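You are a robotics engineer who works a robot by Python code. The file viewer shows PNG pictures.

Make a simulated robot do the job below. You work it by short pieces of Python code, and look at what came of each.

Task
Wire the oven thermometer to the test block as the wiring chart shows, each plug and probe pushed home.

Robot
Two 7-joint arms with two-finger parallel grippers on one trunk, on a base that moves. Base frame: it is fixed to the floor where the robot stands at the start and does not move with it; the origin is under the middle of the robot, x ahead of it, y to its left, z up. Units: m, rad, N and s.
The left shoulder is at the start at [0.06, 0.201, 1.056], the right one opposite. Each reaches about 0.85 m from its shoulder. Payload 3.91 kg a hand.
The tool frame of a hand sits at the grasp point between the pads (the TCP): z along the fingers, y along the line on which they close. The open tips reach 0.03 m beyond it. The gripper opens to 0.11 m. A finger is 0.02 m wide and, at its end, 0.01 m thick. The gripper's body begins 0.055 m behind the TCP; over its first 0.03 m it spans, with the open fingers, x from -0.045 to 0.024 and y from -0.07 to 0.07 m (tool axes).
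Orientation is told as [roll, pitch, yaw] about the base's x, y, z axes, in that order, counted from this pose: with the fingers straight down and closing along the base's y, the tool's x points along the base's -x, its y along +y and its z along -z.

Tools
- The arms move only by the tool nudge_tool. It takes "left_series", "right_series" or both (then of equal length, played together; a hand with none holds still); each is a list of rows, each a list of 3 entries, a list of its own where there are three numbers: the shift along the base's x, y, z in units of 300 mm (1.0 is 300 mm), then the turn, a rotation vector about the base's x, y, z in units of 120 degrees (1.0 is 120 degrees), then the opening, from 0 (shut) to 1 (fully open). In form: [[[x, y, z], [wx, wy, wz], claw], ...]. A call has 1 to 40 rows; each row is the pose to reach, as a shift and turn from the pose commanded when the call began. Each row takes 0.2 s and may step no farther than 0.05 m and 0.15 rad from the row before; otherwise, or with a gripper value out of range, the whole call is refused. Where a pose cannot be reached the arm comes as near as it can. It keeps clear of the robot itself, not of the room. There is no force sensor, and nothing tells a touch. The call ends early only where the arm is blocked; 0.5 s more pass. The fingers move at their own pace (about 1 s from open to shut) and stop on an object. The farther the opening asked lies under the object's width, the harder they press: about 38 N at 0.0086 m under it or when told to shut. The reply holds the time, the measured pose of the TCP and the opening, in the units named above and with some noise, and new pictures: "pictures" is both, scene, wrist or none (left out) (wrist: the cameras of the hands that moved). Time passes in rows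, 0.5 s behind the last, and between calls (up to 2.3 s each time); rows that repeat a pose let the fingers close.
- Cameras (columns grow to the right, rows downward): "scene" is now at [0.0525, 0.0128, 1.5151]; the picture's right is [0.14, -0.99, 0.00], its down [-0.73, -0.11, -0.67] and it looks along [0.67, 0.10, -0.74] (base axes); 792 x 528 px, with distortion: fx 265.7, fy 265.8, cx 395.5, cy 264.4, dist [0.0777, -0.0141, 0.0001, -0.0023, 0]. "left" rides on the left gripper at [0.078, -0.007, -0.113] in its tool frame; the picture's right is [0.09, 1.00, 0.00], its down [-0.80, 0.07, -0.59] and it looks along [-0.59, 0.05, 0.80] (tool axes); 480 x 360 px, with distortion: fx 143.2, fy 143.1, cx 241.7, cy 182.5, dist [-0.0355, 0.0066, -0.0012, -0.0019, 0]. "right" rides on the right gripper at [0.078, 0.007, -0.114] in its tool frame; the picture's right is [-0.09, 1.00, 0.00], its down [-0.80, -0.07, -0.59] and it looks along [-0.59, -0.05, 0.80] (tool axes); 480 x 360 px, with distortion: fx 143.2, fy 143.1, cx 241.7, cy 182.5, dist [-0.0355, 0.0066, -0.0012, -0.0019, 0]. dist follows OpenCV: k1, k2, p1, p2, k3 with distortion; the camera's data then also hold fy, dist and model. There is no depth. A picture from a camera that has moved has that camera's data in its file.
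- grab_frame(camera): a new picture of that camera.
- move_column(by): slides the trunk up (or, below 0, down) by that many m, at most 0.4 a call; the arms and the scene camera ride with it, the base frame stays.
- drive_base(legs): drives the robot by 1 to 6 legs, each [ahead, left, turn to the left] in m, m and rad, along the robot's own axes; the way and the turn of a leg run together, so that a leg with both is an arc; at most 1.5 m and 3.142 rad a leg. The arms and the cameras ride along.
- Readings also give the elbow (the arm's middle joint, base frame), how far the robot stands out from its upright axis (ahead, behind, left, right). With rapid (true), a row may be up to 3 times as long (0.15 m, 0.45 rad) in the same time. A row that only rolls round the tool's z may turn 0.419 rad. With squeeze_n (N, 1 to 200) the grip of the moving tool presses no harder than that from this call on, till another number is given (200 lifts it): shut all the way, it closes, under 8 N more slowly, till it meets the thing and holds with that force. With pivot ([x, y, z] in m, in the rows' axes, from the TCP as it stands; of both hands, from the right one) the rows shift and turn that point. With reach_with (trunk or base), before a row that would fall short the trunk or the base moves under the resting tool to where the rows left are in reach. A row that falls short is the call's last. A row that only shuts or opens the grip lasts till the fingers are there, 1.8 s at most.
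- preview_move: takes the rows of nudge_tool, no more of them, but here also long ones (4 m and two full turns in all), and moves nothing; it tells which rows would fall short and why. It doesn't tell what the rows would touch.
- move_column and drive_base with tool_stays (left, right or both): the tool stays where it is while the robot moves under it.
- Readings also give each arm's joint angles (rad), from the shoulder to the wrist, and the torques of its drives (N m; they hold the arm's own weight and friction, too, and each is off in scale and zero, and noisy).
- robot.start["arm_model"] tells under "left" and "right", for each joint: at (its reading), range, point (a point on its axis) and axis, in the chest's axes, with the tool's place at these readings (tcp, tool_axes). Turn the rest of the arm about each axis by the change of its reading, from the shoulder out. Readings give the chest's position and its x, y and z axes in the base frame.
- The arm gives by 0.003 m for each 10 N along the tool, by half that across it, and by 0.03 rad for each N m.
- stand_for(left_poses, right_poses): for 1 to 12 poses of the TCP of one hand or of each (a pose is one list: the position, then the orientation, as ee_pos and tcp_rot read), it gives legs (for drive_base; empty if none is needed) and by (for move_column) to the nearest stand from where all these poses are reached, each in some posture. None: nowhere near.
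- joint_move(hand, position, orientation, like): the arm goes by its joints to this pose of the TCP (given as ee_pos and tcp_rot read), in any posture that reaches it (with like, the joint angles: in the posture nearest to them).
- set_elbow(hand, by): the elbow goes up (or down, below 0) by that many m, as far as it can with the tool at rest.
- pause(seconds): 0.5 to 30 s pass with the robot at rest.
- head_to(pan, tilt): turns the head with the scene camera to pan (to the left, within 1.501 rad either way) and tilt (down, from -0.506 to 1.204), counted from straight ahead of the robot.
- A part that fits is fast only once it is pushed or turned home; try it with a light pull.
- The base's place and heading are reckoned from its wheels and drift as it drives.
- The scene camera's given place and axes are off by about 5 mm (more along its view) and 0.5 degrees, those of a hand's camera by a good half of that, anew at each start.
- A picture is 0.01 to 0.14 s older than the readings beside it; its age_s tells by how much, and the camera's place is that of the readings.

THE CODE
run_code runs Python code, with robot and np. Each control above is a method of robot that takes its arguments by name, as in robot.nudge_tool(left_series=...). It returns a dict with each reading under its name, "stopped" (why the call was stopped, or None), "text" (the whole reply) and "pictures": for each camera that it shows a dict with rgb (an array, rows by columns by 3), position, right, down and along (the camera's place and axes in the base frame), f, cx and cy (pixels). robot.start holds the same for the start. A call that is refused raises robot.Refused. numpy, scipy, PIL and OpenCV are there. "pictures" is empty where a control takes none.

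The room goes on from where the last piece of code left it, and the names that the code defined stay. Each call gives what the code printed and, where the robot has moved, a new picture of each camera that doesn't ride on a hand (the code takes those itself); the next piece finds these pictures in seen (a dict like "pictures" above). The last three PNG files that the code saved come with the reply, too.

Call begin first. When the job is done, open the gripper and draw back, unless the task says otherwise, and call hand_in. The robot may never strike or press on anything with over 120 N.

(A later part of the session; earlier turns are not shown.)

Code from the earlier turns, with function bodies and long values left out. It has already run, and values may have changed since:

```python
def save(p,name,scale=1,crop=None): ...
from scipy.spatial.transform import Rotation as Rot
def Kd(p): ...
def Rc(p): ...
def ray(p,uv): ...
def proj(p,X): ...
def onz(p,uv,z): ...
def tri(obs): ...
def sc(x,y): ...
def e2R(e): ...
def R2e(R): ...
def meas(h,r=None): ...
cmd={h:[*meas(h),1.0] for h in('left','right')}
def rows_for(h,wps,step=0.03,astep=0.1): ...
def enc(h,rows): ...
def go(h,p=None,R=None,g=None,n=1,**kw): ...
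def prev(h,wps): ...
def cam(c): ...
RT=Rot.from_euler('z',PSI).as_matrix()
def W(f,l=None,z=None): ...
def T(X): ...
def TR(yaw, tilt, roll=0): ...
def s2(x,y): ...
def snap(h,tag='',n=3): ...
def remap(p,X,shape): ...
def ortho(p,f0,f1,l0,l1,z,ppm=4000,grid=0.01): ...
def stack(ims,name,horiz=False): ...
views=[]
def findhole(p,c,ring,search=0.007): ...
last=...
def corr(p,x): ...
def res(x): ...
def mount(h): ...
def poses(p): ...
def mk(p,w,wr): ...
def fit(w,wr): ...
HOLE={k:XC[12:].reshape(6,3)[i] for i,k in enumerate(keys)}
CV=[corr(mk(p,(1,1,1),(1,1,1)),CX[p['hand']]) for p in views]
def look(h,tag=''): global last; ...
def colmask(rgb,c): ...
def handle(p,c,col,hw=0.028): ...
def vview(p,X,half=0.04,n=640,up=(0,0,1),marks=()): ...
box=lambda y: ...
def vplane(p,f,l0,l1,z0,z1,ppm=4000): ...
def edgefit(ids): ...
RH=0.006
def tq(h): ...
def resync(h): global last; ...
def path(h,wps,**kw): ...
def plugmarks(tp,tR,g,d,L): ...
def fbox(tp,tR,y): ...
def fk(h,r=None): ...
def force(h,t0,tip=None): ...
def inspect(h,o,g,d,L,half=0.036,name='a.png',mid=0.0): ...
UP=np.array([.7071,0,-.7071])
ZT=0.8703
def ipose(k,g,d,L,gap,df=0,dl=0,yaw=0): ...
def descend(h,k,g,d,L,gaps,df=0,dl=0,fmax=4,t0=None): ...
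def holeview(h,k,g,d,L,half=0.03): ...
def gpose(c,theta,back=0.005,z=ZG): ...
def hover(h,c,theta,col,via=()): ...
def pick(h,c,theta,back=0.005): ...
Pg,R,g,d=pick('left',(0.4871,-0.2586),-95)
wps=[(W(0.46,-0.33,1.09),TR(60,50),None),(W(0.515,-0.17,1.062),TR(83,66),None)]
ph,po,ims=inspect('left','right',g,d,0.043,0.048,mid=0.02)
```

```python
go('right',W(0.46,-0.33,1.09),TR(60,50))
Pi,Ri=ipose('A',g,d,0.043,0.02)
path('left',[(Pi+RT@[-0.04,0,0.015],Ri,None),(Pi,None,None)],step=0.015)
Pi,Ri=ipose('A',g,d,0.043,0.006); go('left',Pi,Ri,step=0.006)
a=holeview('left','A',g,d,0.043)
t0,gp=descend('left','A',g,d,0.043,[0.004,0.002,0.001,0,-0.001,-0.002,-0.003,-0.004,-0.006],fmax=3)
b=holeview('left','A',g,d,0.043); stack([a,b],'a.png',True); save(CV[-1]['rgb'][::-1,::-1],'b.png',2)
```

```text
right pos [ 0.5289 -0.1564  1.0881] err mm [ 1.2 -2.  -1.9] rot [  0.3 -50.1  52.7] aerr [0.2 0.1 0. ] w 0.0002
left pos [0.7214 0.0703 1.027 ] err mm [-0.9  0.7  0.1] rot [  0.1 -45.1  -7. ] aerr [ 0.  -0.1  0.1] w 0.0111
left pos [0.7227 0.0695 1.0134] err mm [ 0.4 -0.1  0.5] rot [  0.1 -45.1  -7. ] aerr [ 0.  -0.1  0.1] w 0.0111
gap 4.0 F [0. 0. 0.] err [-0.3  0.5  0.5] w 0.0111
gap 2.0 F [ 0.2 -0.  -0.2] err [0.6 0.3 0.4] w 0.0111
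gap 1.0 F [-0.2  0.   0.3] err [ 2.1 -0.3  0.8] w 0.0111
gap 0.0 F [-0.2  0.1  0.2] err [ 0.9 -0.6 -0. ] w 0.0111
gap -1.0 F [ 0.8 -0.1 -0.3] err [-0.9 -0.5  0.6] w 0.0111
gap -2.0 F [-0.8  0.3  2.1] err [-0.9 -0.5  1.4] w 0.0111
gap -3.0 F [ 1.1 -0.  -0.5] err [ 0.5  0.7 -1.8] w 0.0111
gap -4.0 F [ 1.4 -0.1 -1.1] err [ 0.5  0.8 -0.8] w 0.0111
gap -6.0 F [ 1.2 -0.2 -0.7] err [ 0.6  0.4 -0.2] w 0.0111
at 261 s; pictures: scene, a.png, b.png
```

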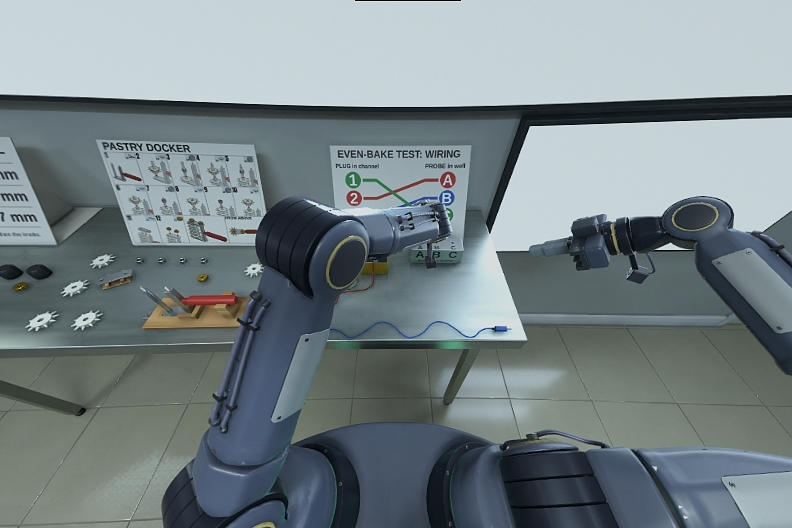

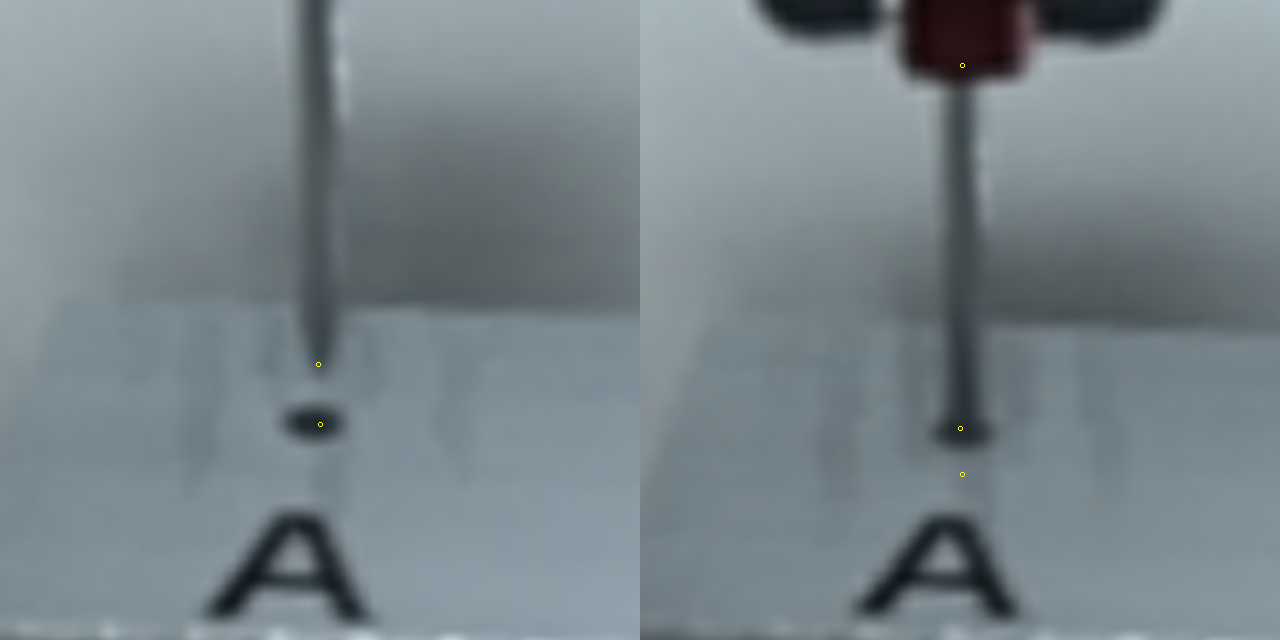

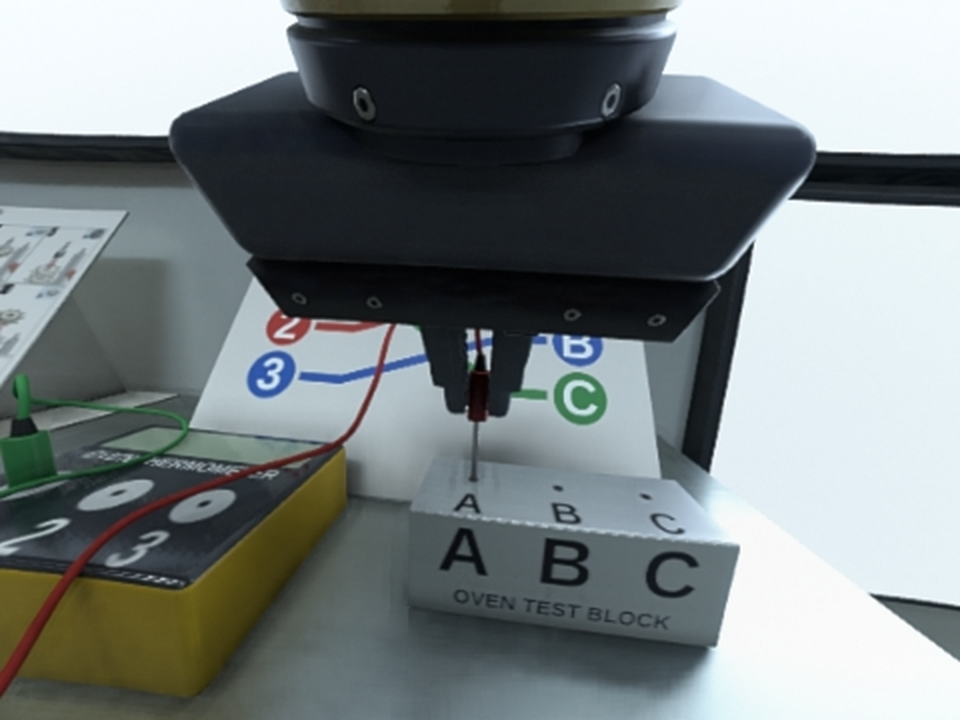

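```python
t0,gp=descend('left','A',g,d,0.043,-np.r_[9:37:3,37.5:54:1.5]*1e-3,fmax=14,t0=t0)
b=holeview('left','A',g,d,0.043); b.save('a.png'); save(CV[-1]['rgb'][::-1,::-1],'b.png',2)
```

```text
gap -9.0 F [0.7 0.5 0.4] err [-0.1  0.3 -0.2] w 0.0111
gap -12.0 F [0.9 0.3 0.2] err [-0.1 -0.   0.7] w 0.0111
gap -15.0 F [ 0.6  0.1 -0.3] err [0.3 0.4 0.5] w 0.0111
gap -18.0 F [-0.3  0.3  2.1] err [-0.8 -0.   0.5] w 0.0111
gap -21.0 F [ 0.7 -0.2  2.1] err [-0.5 -0.2  0.9] w 0.0111
gap -24.0 F [ 0.9 -0.4  1.6] err [-0.   0.9 -0.2] w 0.0111
gap -27.0 F [1.8 0.2 4.7] err [-1.   1.9  3. ] w 0.0111
gap -30.0 F [1.1 0.6 6. ] err [-0.3 -0.3  2.5] w 0.0111
gap -33.0 F [0.8 0.5 6. ] err [-0.1 -0.   2.1] w 0.0111
gap -36.0 F [0.9 0.4 5.9] err [0.6 0.9 4.6] w 0.0111
gap -37.5 F [0.4 0.4 5.9] err [-0.7 -0.2  2.9] w 0.0111
gap -39.0 F [0.  0.4 6.4] err [ 1.1 -0.2  3.1] w 0.0111
gap -40.5 F [0.4 0.2 5.9] err [-0.2  0.5  3.9] w 0.0111
gap -42.0 F [0.5 0.3 5.9] err [-0.1  0.1  2.4] w 0.0111
gap -43.5 F [0.5 0.2 5.9] err [-1.1  0.9  1.9] w 0.0111
gap -45.0 F [0.8 0.  5.7] err [ 0.  -0.3  3.3] w 0.0111
gap -46.5 F [0.7 0.2 6. ] err [0.3 1.  1.2] w 0.0111
gap -48.0 F [-0.1  0.5  8.6] err [0.2 1.  2.4] w 0.0111
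gap -49.5 F [-0.9  0.8 11.1] err [0.1 1.  3.8] w 0.0111
gap -51.0 F [-1.6  1.1 14.7] err [0.1 1.  5.3] w 0.0111
at 272 s; pictures: scene, a.png, b.png
```

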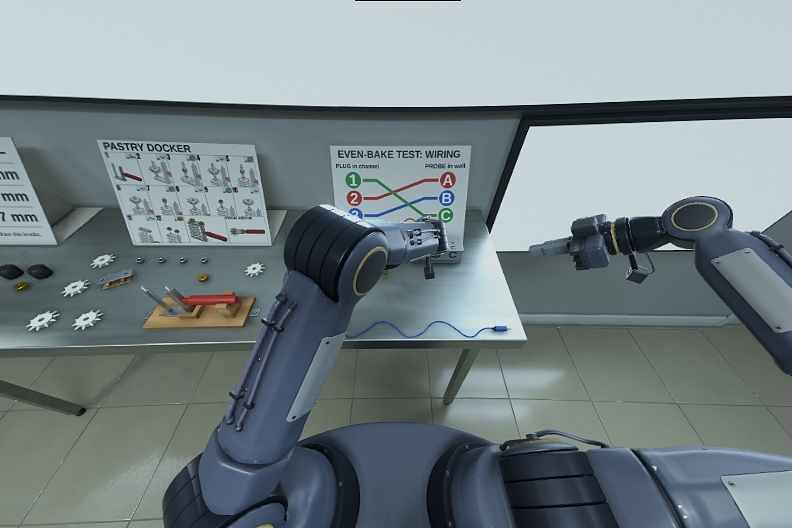

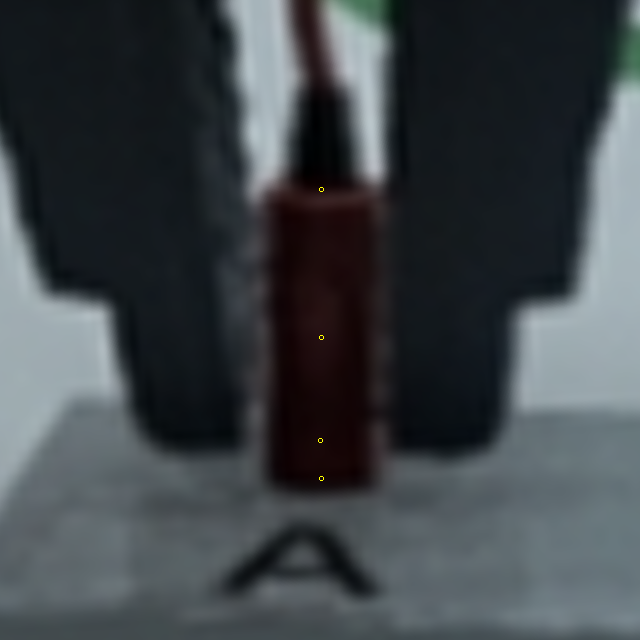

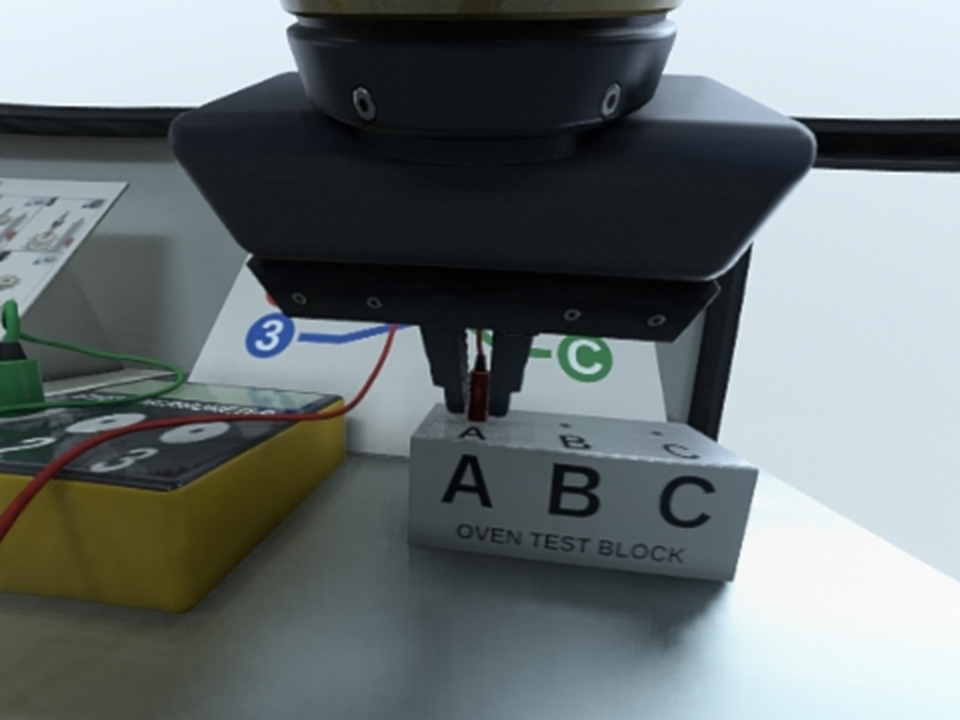

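```python
t0,gp=descend('left','A',g,d,0.043,-np.array([52.5,54])*1e-3,fmax=20,t0=t0)
descend('left','A',g,d,0.043,-np.array([50,47,46])*1e-3,fmax=30,t0=t0)
def release(h,k):
    go(h,g=0.2,n=2); R_=cmd[h][1]
    go(h,cmd[h][0]-R_[:,2]*0.03,step=0.01)
    p=look(h); vview(p,W(HOLE[k])+[0,0,0.02],0.05).save('a.png'); save(p['rgb'][::-1,::-1],'b.png',2)
release('left','A')
```

```text
gap -52.5 F [-1.9  1.3 16.6] err [-0.   1.   6.7] w 0.0111
gap -54.0 F [-2.   1.4 18. ] err [-0.1  1.   8.2] w 0.0111
gap -50.0 F [0.5 0.4 9.4] err [-0.   1.   4.2] w 0.0111
gap -47.0 F [ 1.4 -0.   5.6] err [0.1 1.  1.3] w 0.0111
gap -46.0 F [ 1.9 -0.3  3.5] err [0.2 1.  0.3] w 0.0111
left pos [0.722  0.0694 0.9608] err mm [-0.3 -0.2 -0.1] rot [  0.1 -44.9  -7.2] aerr [0.1 0.1 0. ] w 0.0221
left pos [0.7014 0.0726 0.9829] err mm [0.2 0.4 0.8] rot [  0.1 -44.9  -7.2] aerr [0.1 0.1 0. ] w 0.0221
at 276 s; pictures: scene, a.png, b.png
```

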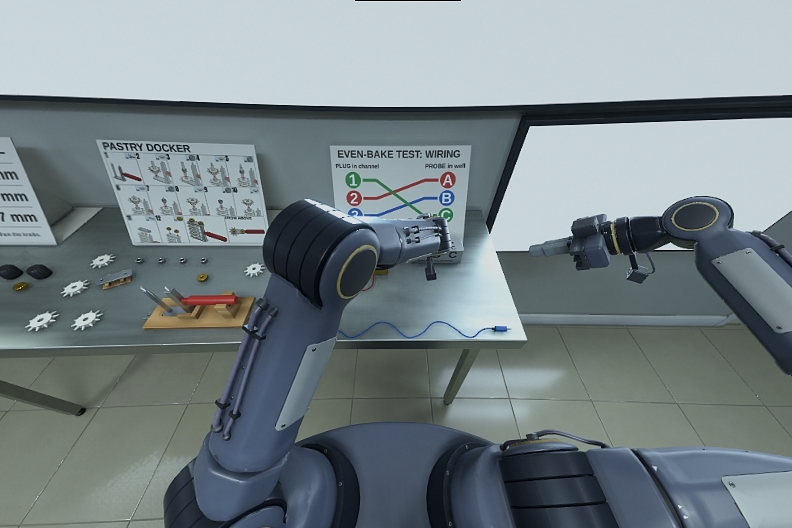

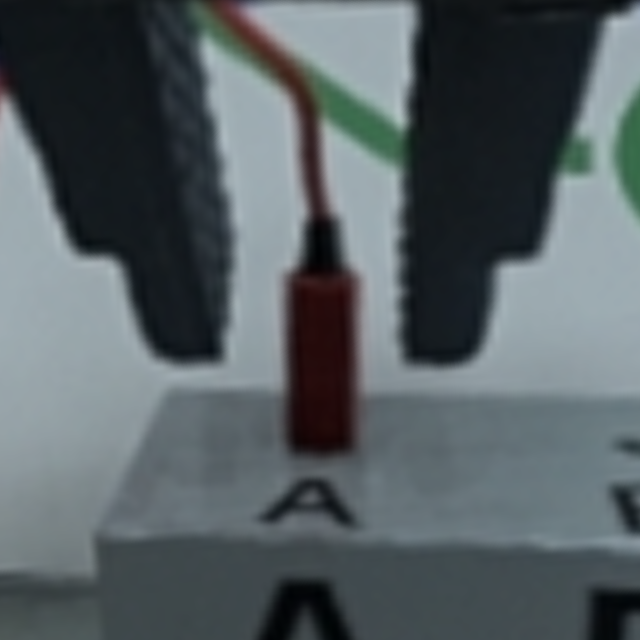

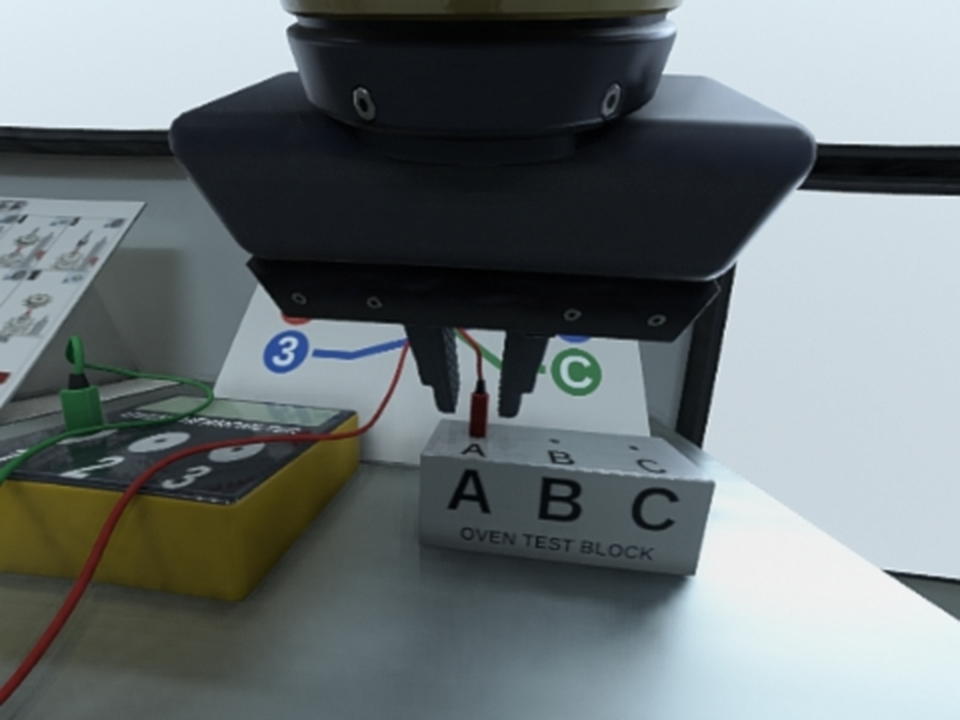

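```python
R_=cmd['left'][1]
path('left',[(cmd['left'][0]-R_[:,2]*0.07,None,None),(W(0.53,0.04,1.08),TR(0,10),None)],step=0.02)
p=look('left'); a=ortho(p,0.54,0.72,-0.12,0.22,0.93,3000,0.02)
go('left',W(0.40,0.12,1.10),TR(0,10))
p=look('left'); b=ortho(p,0.33,0.60,-0.2,0.34,0.8763,1900,0.02); stack([a,b],'o.png')
go('left',W(0.36,0.52,1.14),TR(-10,20))
S=cam('scene'); save(S,'s.png',4,(270,200,540,360))
```

```text
left pos [0.6432 0.204  1.0792] err mm [ 0.3 -0.1 -0.8] rot [ 0.1 -9.9 -7.3] aerr [ 0.1  0.1 -0.2] w 0.0221
left pos [0.5241 0.2989 1.1004] err mm [ 0.3 -0.7  0.4] rot [ 0.1 -9.9 -7.3] aerr [ 0.1  0.1 -0.2] w 0.0221
left pos [0.5339 0.7014 1.1398] err mm [ 0.3 -0.1 -0.2] rot [  0.2 -20.1 -17.2] aerr [ 0.1 -0.1 -0.1] w 0.0221
at 287 s; pictures: scene, o.png, s.png
```

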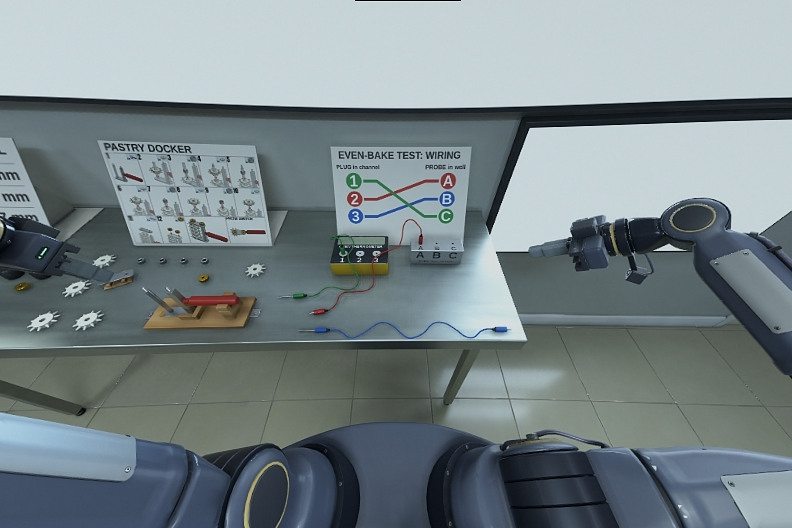

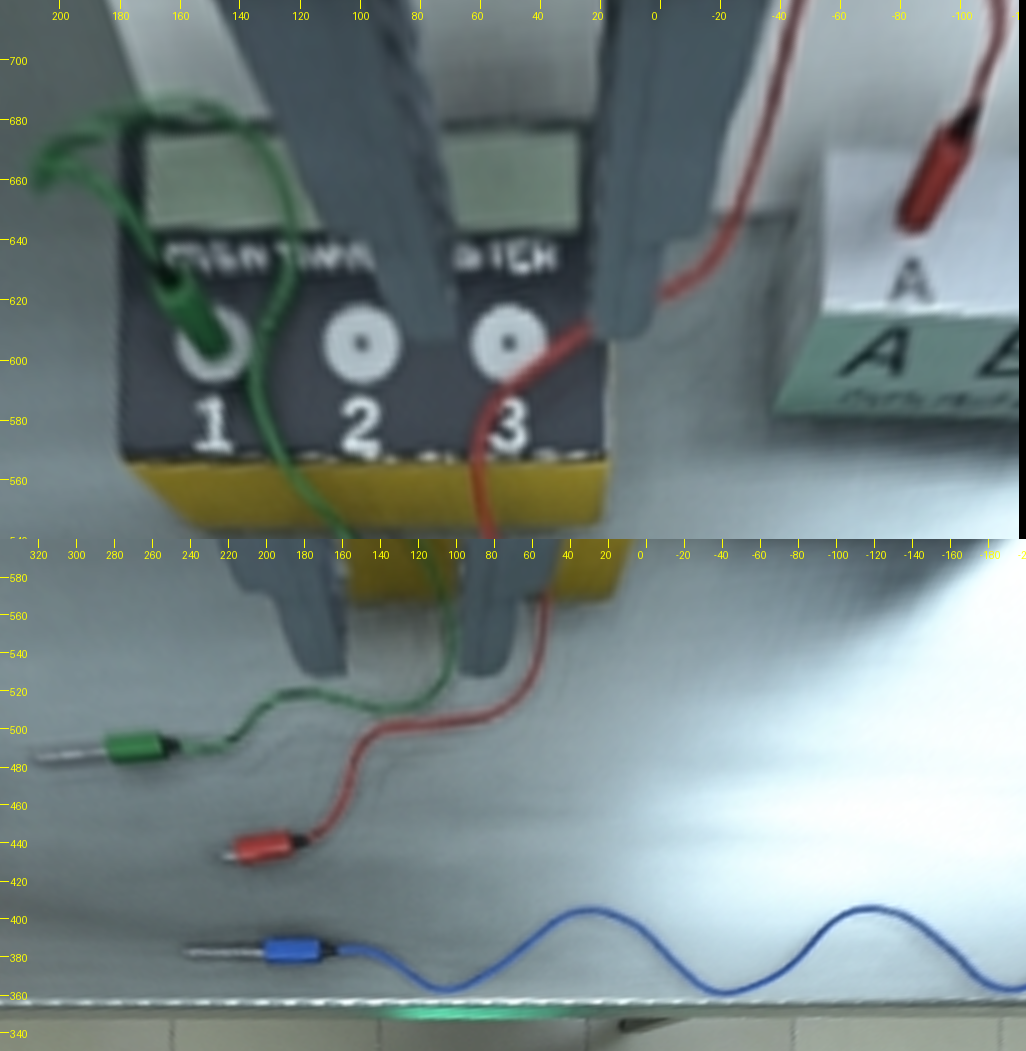

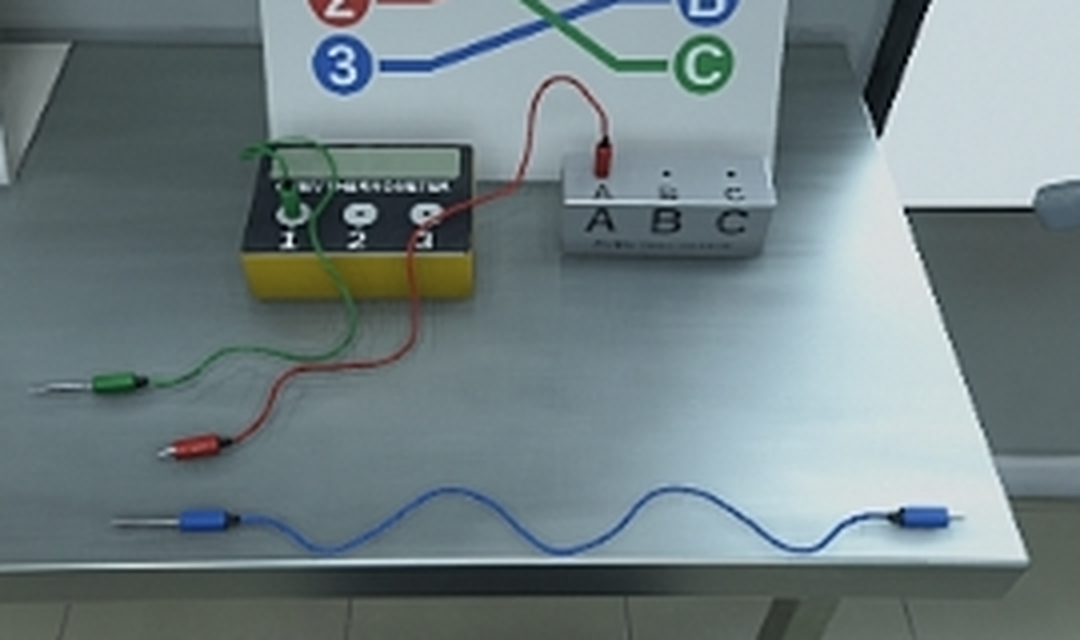

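```python
hd=hover('right',(0.437,0.202),100,'r',[(W(0.40,-0.25,1.12),TR(0,10),0.26),(W(0.42,0.0,1.10),TR(-55,-20),0.26)])
```

```text
every row is in reach
right pos [0.5745 0.3584 0.9438] err mm [2.9 1.1 0.4] rot [ -0.1  45.1 -87.3] aerr [ 0.1  0.1 -0.1] w 0.029
elbow [ 0.223  -0.0119  1.2773] [-1.007, 1.122, -0.759, 1.508, 1.388, 1.107, 1.096]
(array([0.4367, 0.1995, 0.8773]), np.float64(101.85934051166785), array([0.0287, 0.0122]))
at 295 s; pictures: scene, a.png
```

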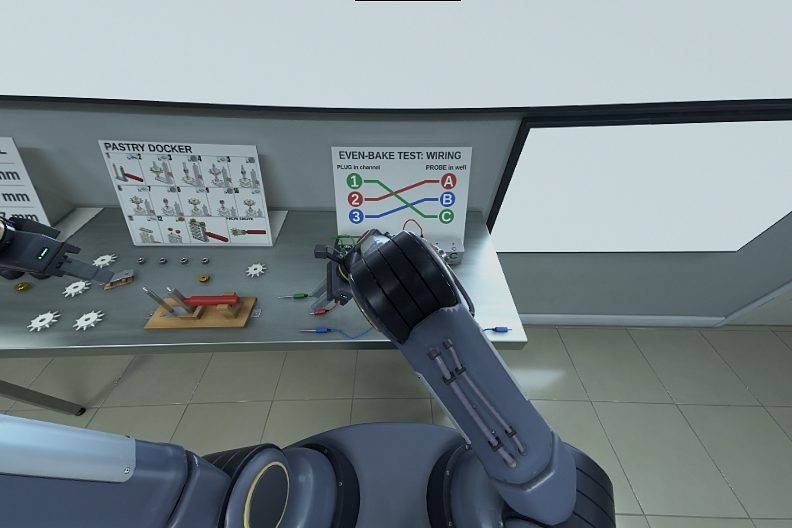

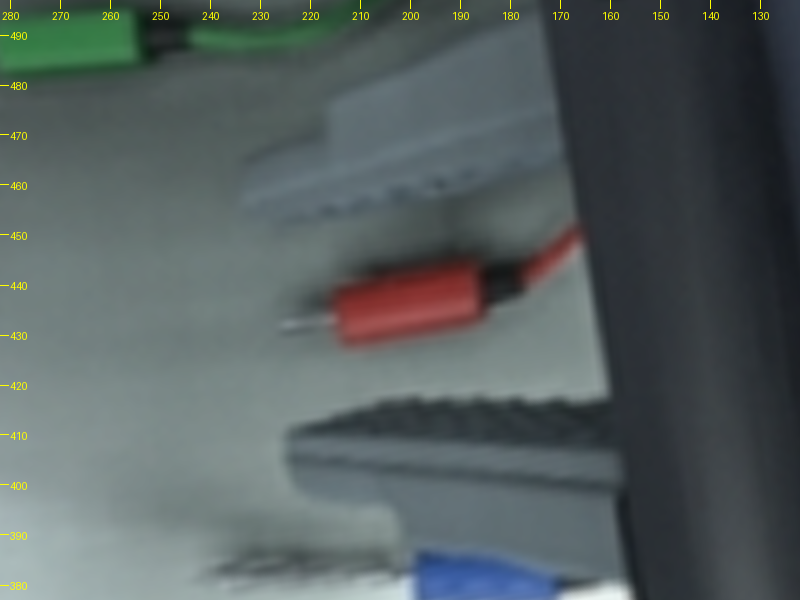

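```python
Pg,R,g,d=pick('right',(0.4365,0.2000),101.5)
go('right',Pg+[0,0,0.03],step=0.012)
```

```text
0.9004 0.9002 [ 0.5  0.2 -0.2]
0.8997 0.8984 [-0.  -0.3  0.2]
0.899 0.8983 [ 0.2  0.5 -0.3]
0.8983 0.8984 [-0.2 -1.1  1. ]
0.8976 0.8984 [ 0.1 -0.1  2. ]
0.8969 0.8983 [-0.1 -0.4  4.8]
right pos [0.5736 0.354  0.8985] err mm [ 2.2 -1.4 -0.2] rot [ -0.2  44.9 -85.9] aerr [-0.1  0.2 -0.1] w 0.0291
right pos [0.5735 0.354  0.8986] err mm [ 2.1 -1.4 -0.1] rot [ -0.3  44.9 -86. ] aerr [-0.1  0.2 -0.2] w 0.0109
right pos [0.5717 0.3577 0.9281] err mm [ 0.3  2.3 -0.6] rot [ -0.3  44.9 -86.1] aerr [-0.2  0.2 -0.3] w 0.0109
at 303 s; pictures: scene, a.png
```

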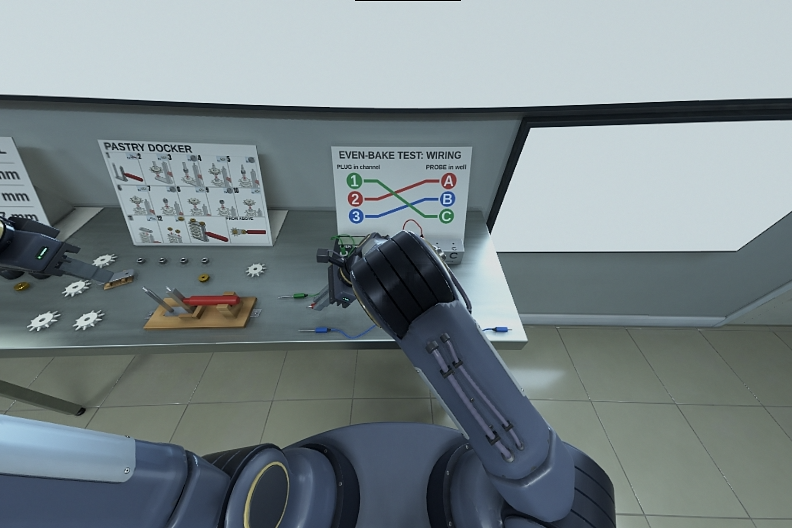

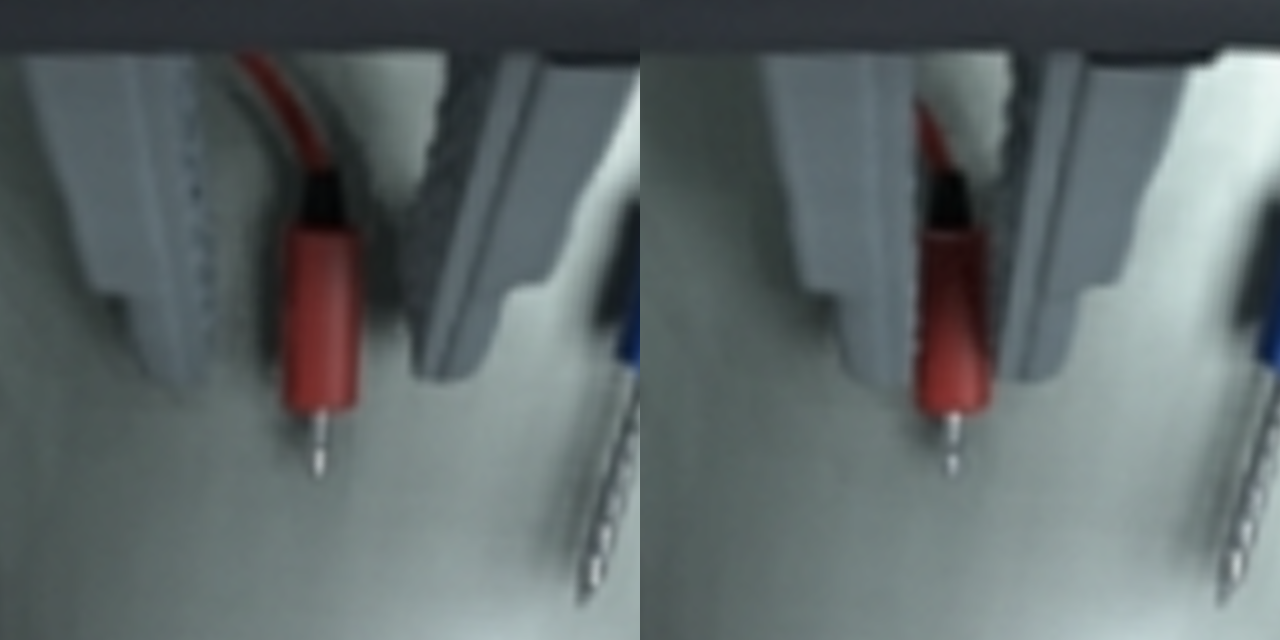

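```python
path('right',[(W(0.45,0.15,0.99),TR(-78,-40),None),(W(0.46,0.12,1.02),TR(-40,0),None),(W(0.49,0.10,1.03),TR(0,45),None)],step=0.02,astep=0.08)
wps=[(W(0.44,0.36,1.09),TR(-60,50),0.0),(W(0.485,0.19,1.055),TR(-83,64),0.0)]
prev('left',wps); path('left',wps); print(last['left_elbow'])
ph,po,ims=inspect('right','left',g,d,0.012,0.036)
save(po['rgb'][::-1,::-1],'b.png',2)
for p in views[-14:]:
    a=poses(p); print(p['id'],p['hand'],(((a[0][0]+a[1][0])/2-a[2][0])@RT*1e3).round(1),(Rot.from_matrix(a[0][1]@a[2][1].T).as_rotvec()*1e3).round(1))
```

```text
right pos [0.612  0.2686 1.0289] err mm [ 1.4 -0.  -1.1] rot [  0.  -44.8  -7.2] aerr [ 0.   0.2 -0.1] w 0.0109
every row is in reach
left pos [0.6155 0.3585 1.0553] err mm [-1.3 -0.1  0.3] rot [  0.1 -63.9 -90.2] aerr [ 0.1 -0.1  0. ] w 0.0
[0.3657, 0.5063, 1.332]
54 left [ 0.2  0.3 -0.7] [ 3.2  3.1 -1.5]
55 left [ 0.2 -0.2 -0.9] [0.5 5.  1.4]
56 right [ 0.1 -0.7 -0.5] [-3.1  4.3 -2.2]
57 left [0.9 0.2 0.8] [ 1.1 -2.1  0.7]
58 left [ 1.1 -0.3  0.1] [ 0.2 -2.7 -0. ]
59 left [-0.4 -0.3  5.9] [ -0.9 -13.1   1.6]
60 left [ 0.3 -0.1 -0. ] [2.6 1.1 0. ]
61 left [ 0.3  0.3 -0.4] [ 1.1  1.9 -4.6]
62 left [ 0.3 -0.6  0.6] [ 0.6  1.5 -4.7]
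63 right [2.3 0.3 0.1] [ 0.1  1.9 -2.1]
64 right [ 2.6 -0.6 -0.6] [ 0.1  3.7 -3.7]
65 right [ 2.6 -0.7 -0.5] [-0.8  4.9 -3.7]
66 right [ 0.5  0.4 -0.8] [ 1.1  3.7 -1.1]
67 left [-0.5 -0.3  0.2] [-0.2 -1.2  4. ]
at 314 s; pictures: scene, a.png, b.png
```

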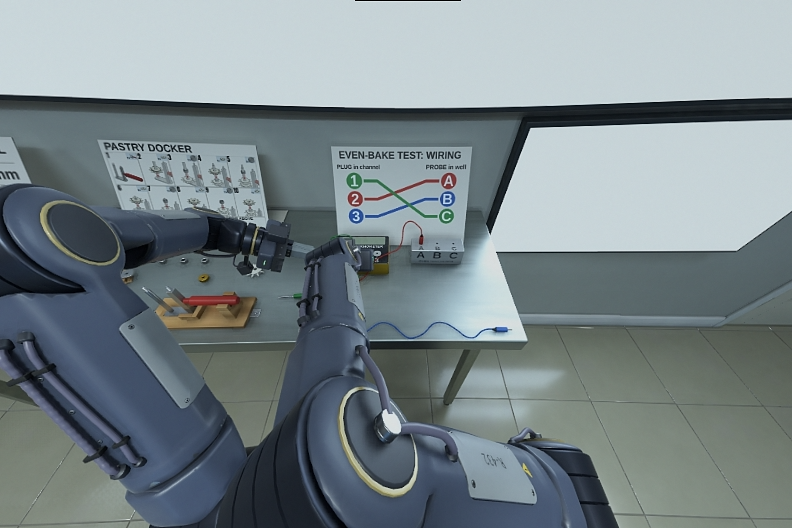

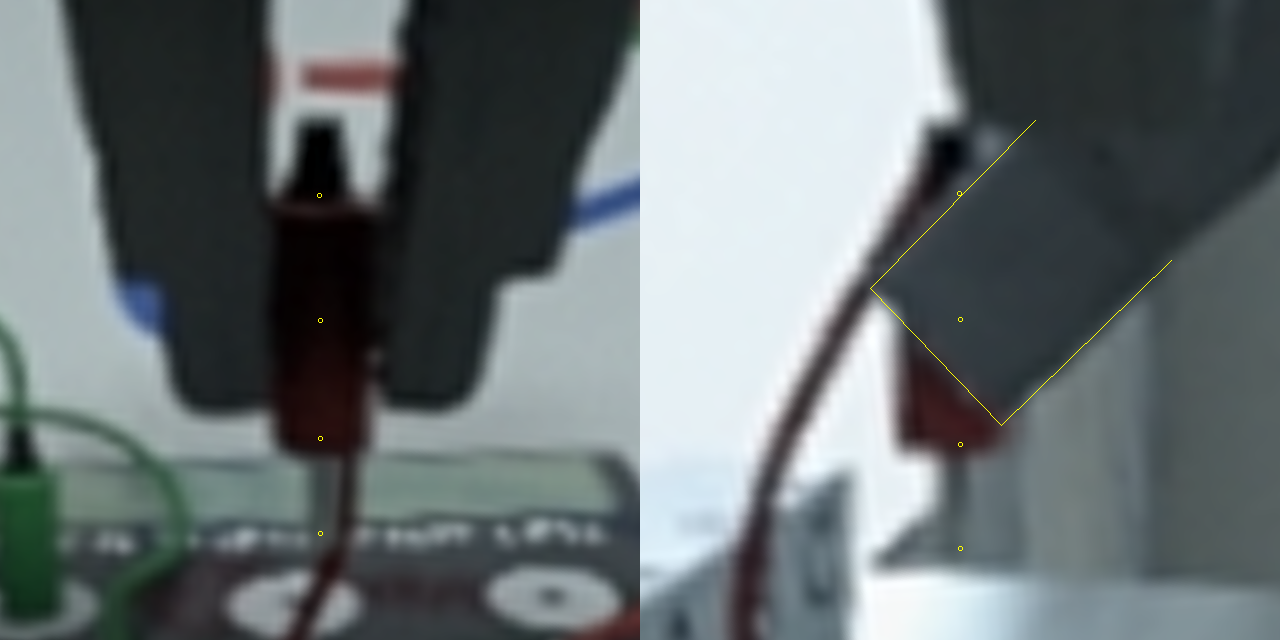

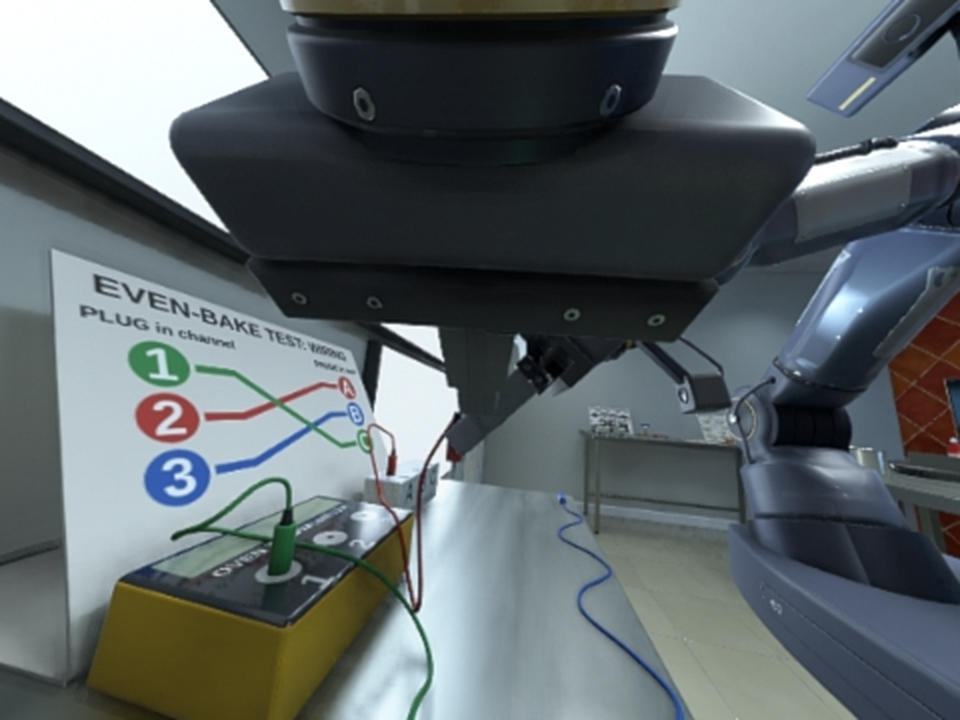

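```python
g=g-0.001*UP+0.0008*d
go('left',W(0.50,0.34,1.09),TR(-70,60))
wps=[(W(0.50,0.08,1.12),None,None),(W(0.54,0.07,1.20),None,None),(W(0.64,0.08,1.20),None,None)]
prev('right',wps+[(W(0.67,0.09,1.05),None,None)]); path('right',wps,step=0.015)
p=look('left'); save(p['rgb'][::-1,::-1],'a.png',2)
p=look('right'); save(p['rgb'][::-1,::-1],'b.png',2)
```

```text
left pos [0.6493 0.507  1.0892] err mm [-0.9  1.5 -0.8] rot [  0.2 -60.  -77.1] aerr [-0.  -0.1  0.2] w 0.0
every row is in reach
right pos [0.7587 0.2316 1.1992] err mm [ 1.7  1.4 -0.8] rot [  0.1 -44.9  -7.2] aerr [ 0.1  0.1 -0.1] w 0.0109
at 322 s; pictures: scene, a.png, b.png
```

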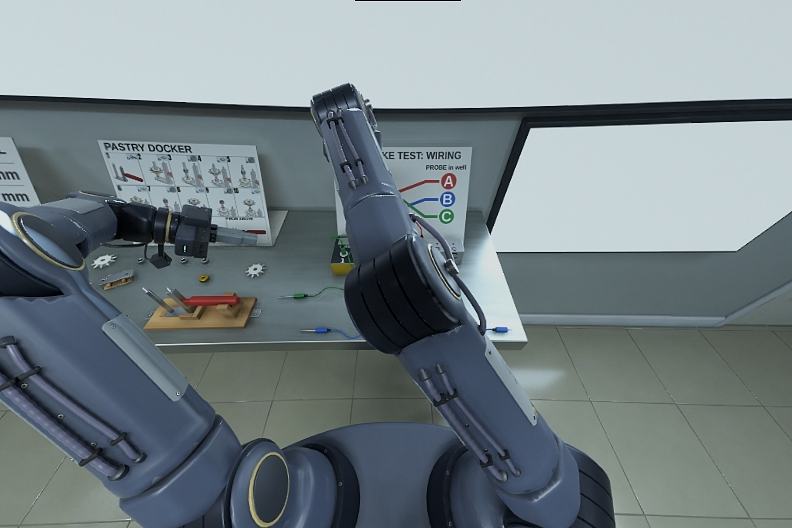

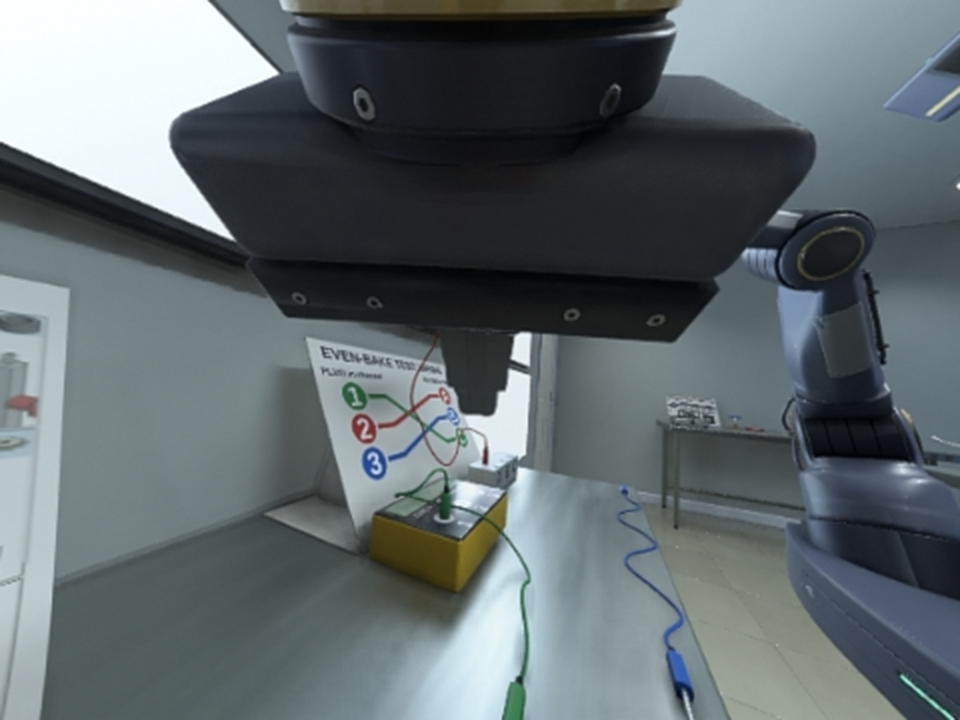

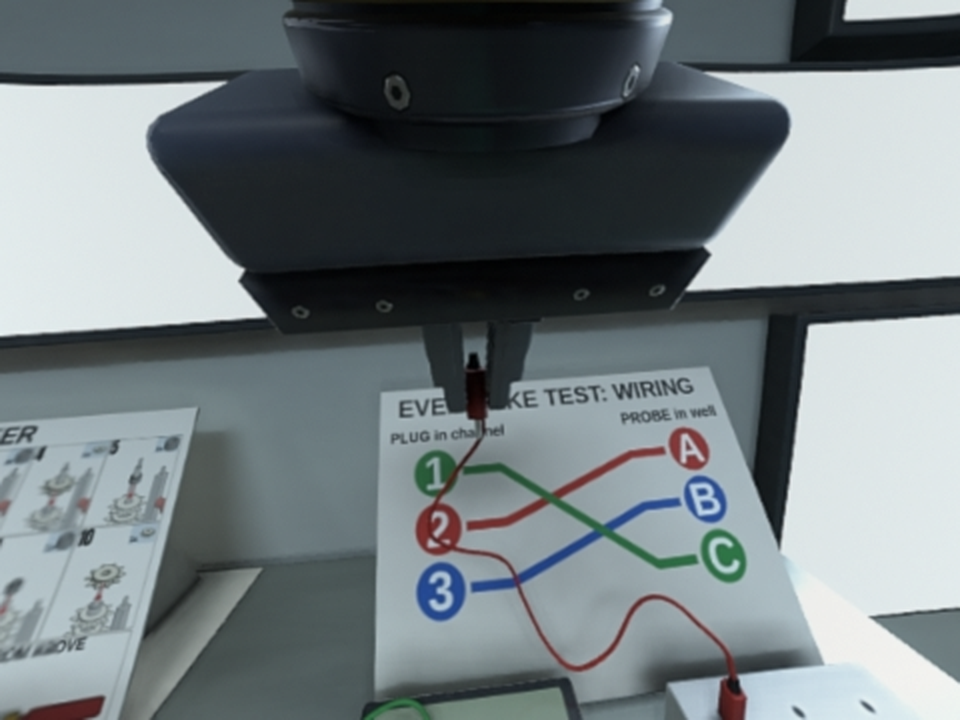

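```python
path('right',[(W(0.67,0.06,1.16),None,None),(W(0.66,0.06,1.06),None,None)],step=0.012)
p=look('right'); save(p['rgb'][::-1,::-1],'a.png',2)
Pi,Ri=ipose('2',g,d,0.012,0.022)
path('right',[(Pi+[0,0,0.02],Ri,None),(Pi,None,None)],step=0.012)
p=look('right'); save(p['rgb'][::-1,::-1],'b.png',2)
p=look('left'); vview(p,W(0.63,0.08,0.95),0.12,800).save('c.png')
```

```text
right pos [0.7774 0.209  1.0598] err mm [ 3.   1.1 -0.2] rot [  0.1 -44.9  -7.2] aerr [ 0.1  0.1 -0. ] w 0.0109
right pos [0.7063 0.2596 0.9927] err mm [ 0.9  1.8 -0.5] rot [  0.1 -44.9  -7.1] aerr [0.1 0.1 0. ] w 0.0109
at 329 s; pictures: scene, a.png, b.png, c.png
```

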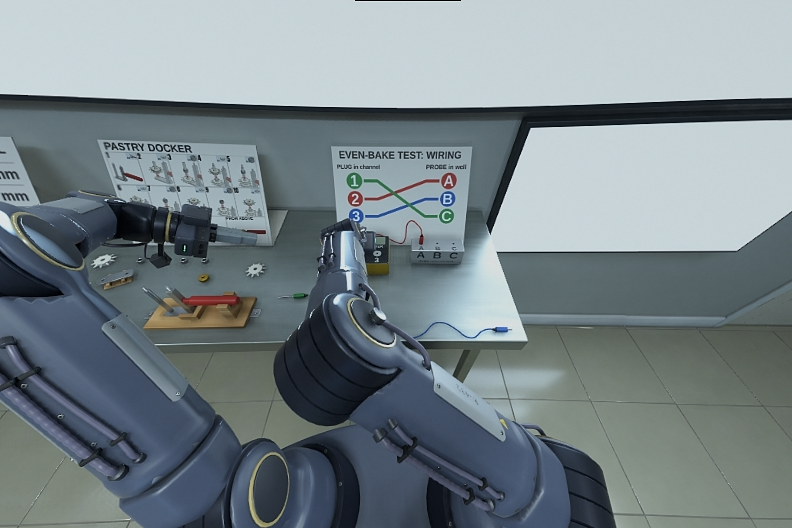

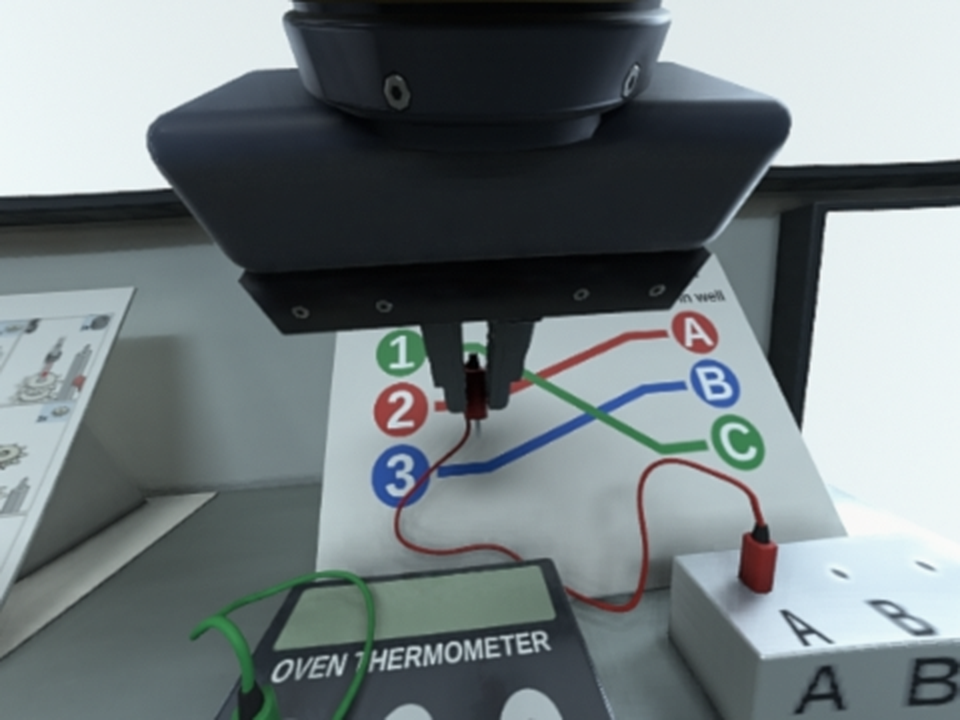

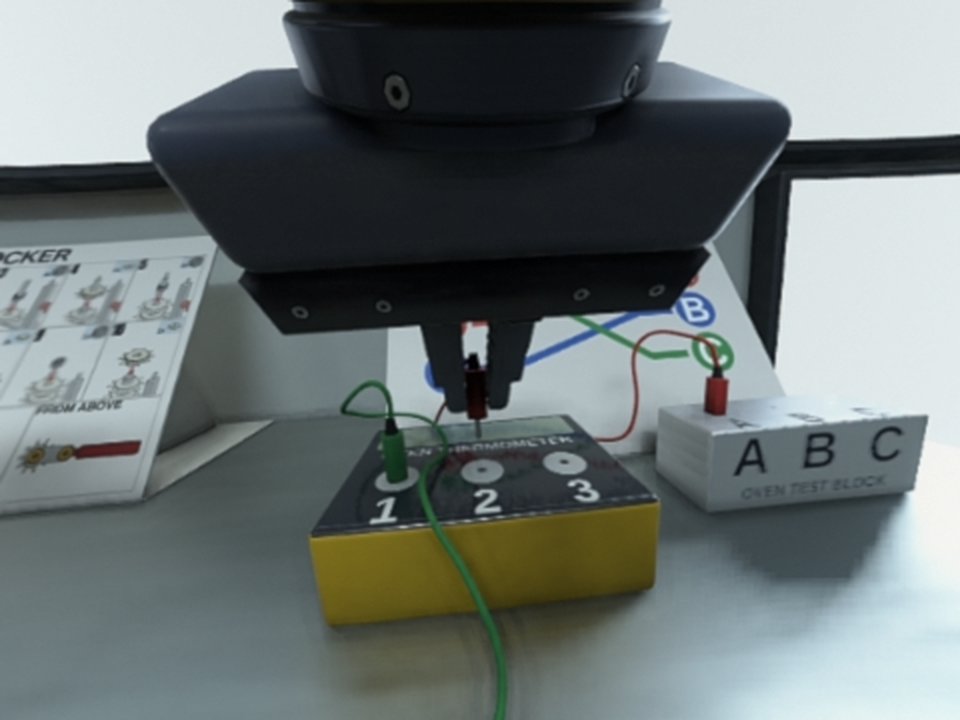

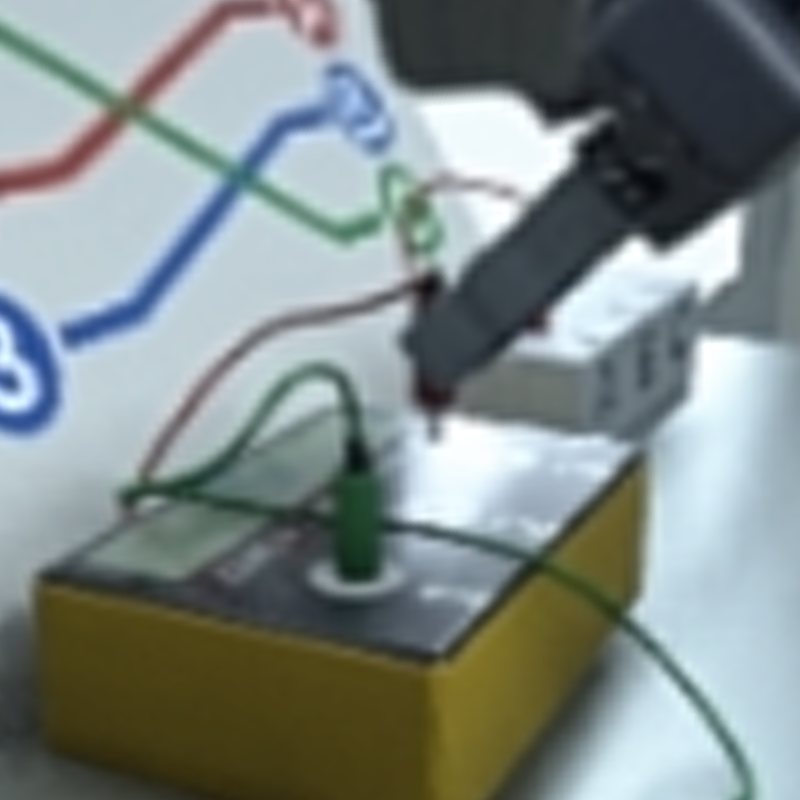

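```python
def bias(h,n=5):
    E=[];A=[]
    for p in [v for v in views if v['hand']==h][-n:]:
        a=poses(p); E.append((a[0][0]+a[1][0])/2-a[2][0]); A.append(Rot.from_matrix(a[0][1]@a[2][1].T).as_rotvec())
    print((np.array(E)@RT*1e3).round(1)); return np.mean(E,0),np.mean(A,0)
e,a_=bias('right',4); print(e,a_)
cmd['right'][0]=cmd['right'][0]+e
Pi,Ri=ipose('2',g,d,0.012,0.007); go('right',Pi,Ri,step=0.006)
a=holeview('right','2',g,d,0.012)
t0,gp=descend('right','2',g,d,0.012,[0.004,0.002,0.001,0,-0.001,-0.002,-0.003,-0.004,-0.005],fmax=3.5)
b=holeview('right','2',g,d,0.012); stack([a,b],'a.png',True)
```

```text
[[ 0.5  0.4 -0.8]
 [ 1.   1.  -0.4]
 [ 2.3  1.1 -0.1]
 [ 0.7  0.9 -0.7]]
[ 0.0012  0.0007 -0.0005] [ 0.0004  0.0025 -0.002 ]
right pos [0.7054 0.2566 0.9791] err mm [-0.  -1.2  0.9] rot [  0.1 -44.9  -7.2] aerr [ 0.1  0.1 -0. ] w 0.0109
gap 4.0 F [0. 0. 0.] err [0.4 0.3 0.7] w 0.0109
gap 2.0 F [-0.  0.  0.] err [ 0.2 -1.4  0.8] w 0.0109
gap 1.0 F [-0.5 -0.4  0.5] err [ 0.7 -0.6 -0.7] w 0.0109
gap 0.0 F [-0.3 -0.2  2.6] err [ 0.8 -1.2  0.8] w 0.0109
gap -1.0 F [3.1 2.1 0.7] err [-0.   0.2 -0.1] w 0.0109
gap -2.0 F [1.8 1.3 2.7] err [-0.2  0.5  0.5] w 0.0109
gap -3.0 F [2.1 1.2 2.6] err [ 0.6 -0.   0.2] w 0.0109
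gap -4.0 F [1.6 1.  3.6] err [ 1.  -0.2  0.8] w 0.0109
at 336 s; pictures: scene, a.png
```

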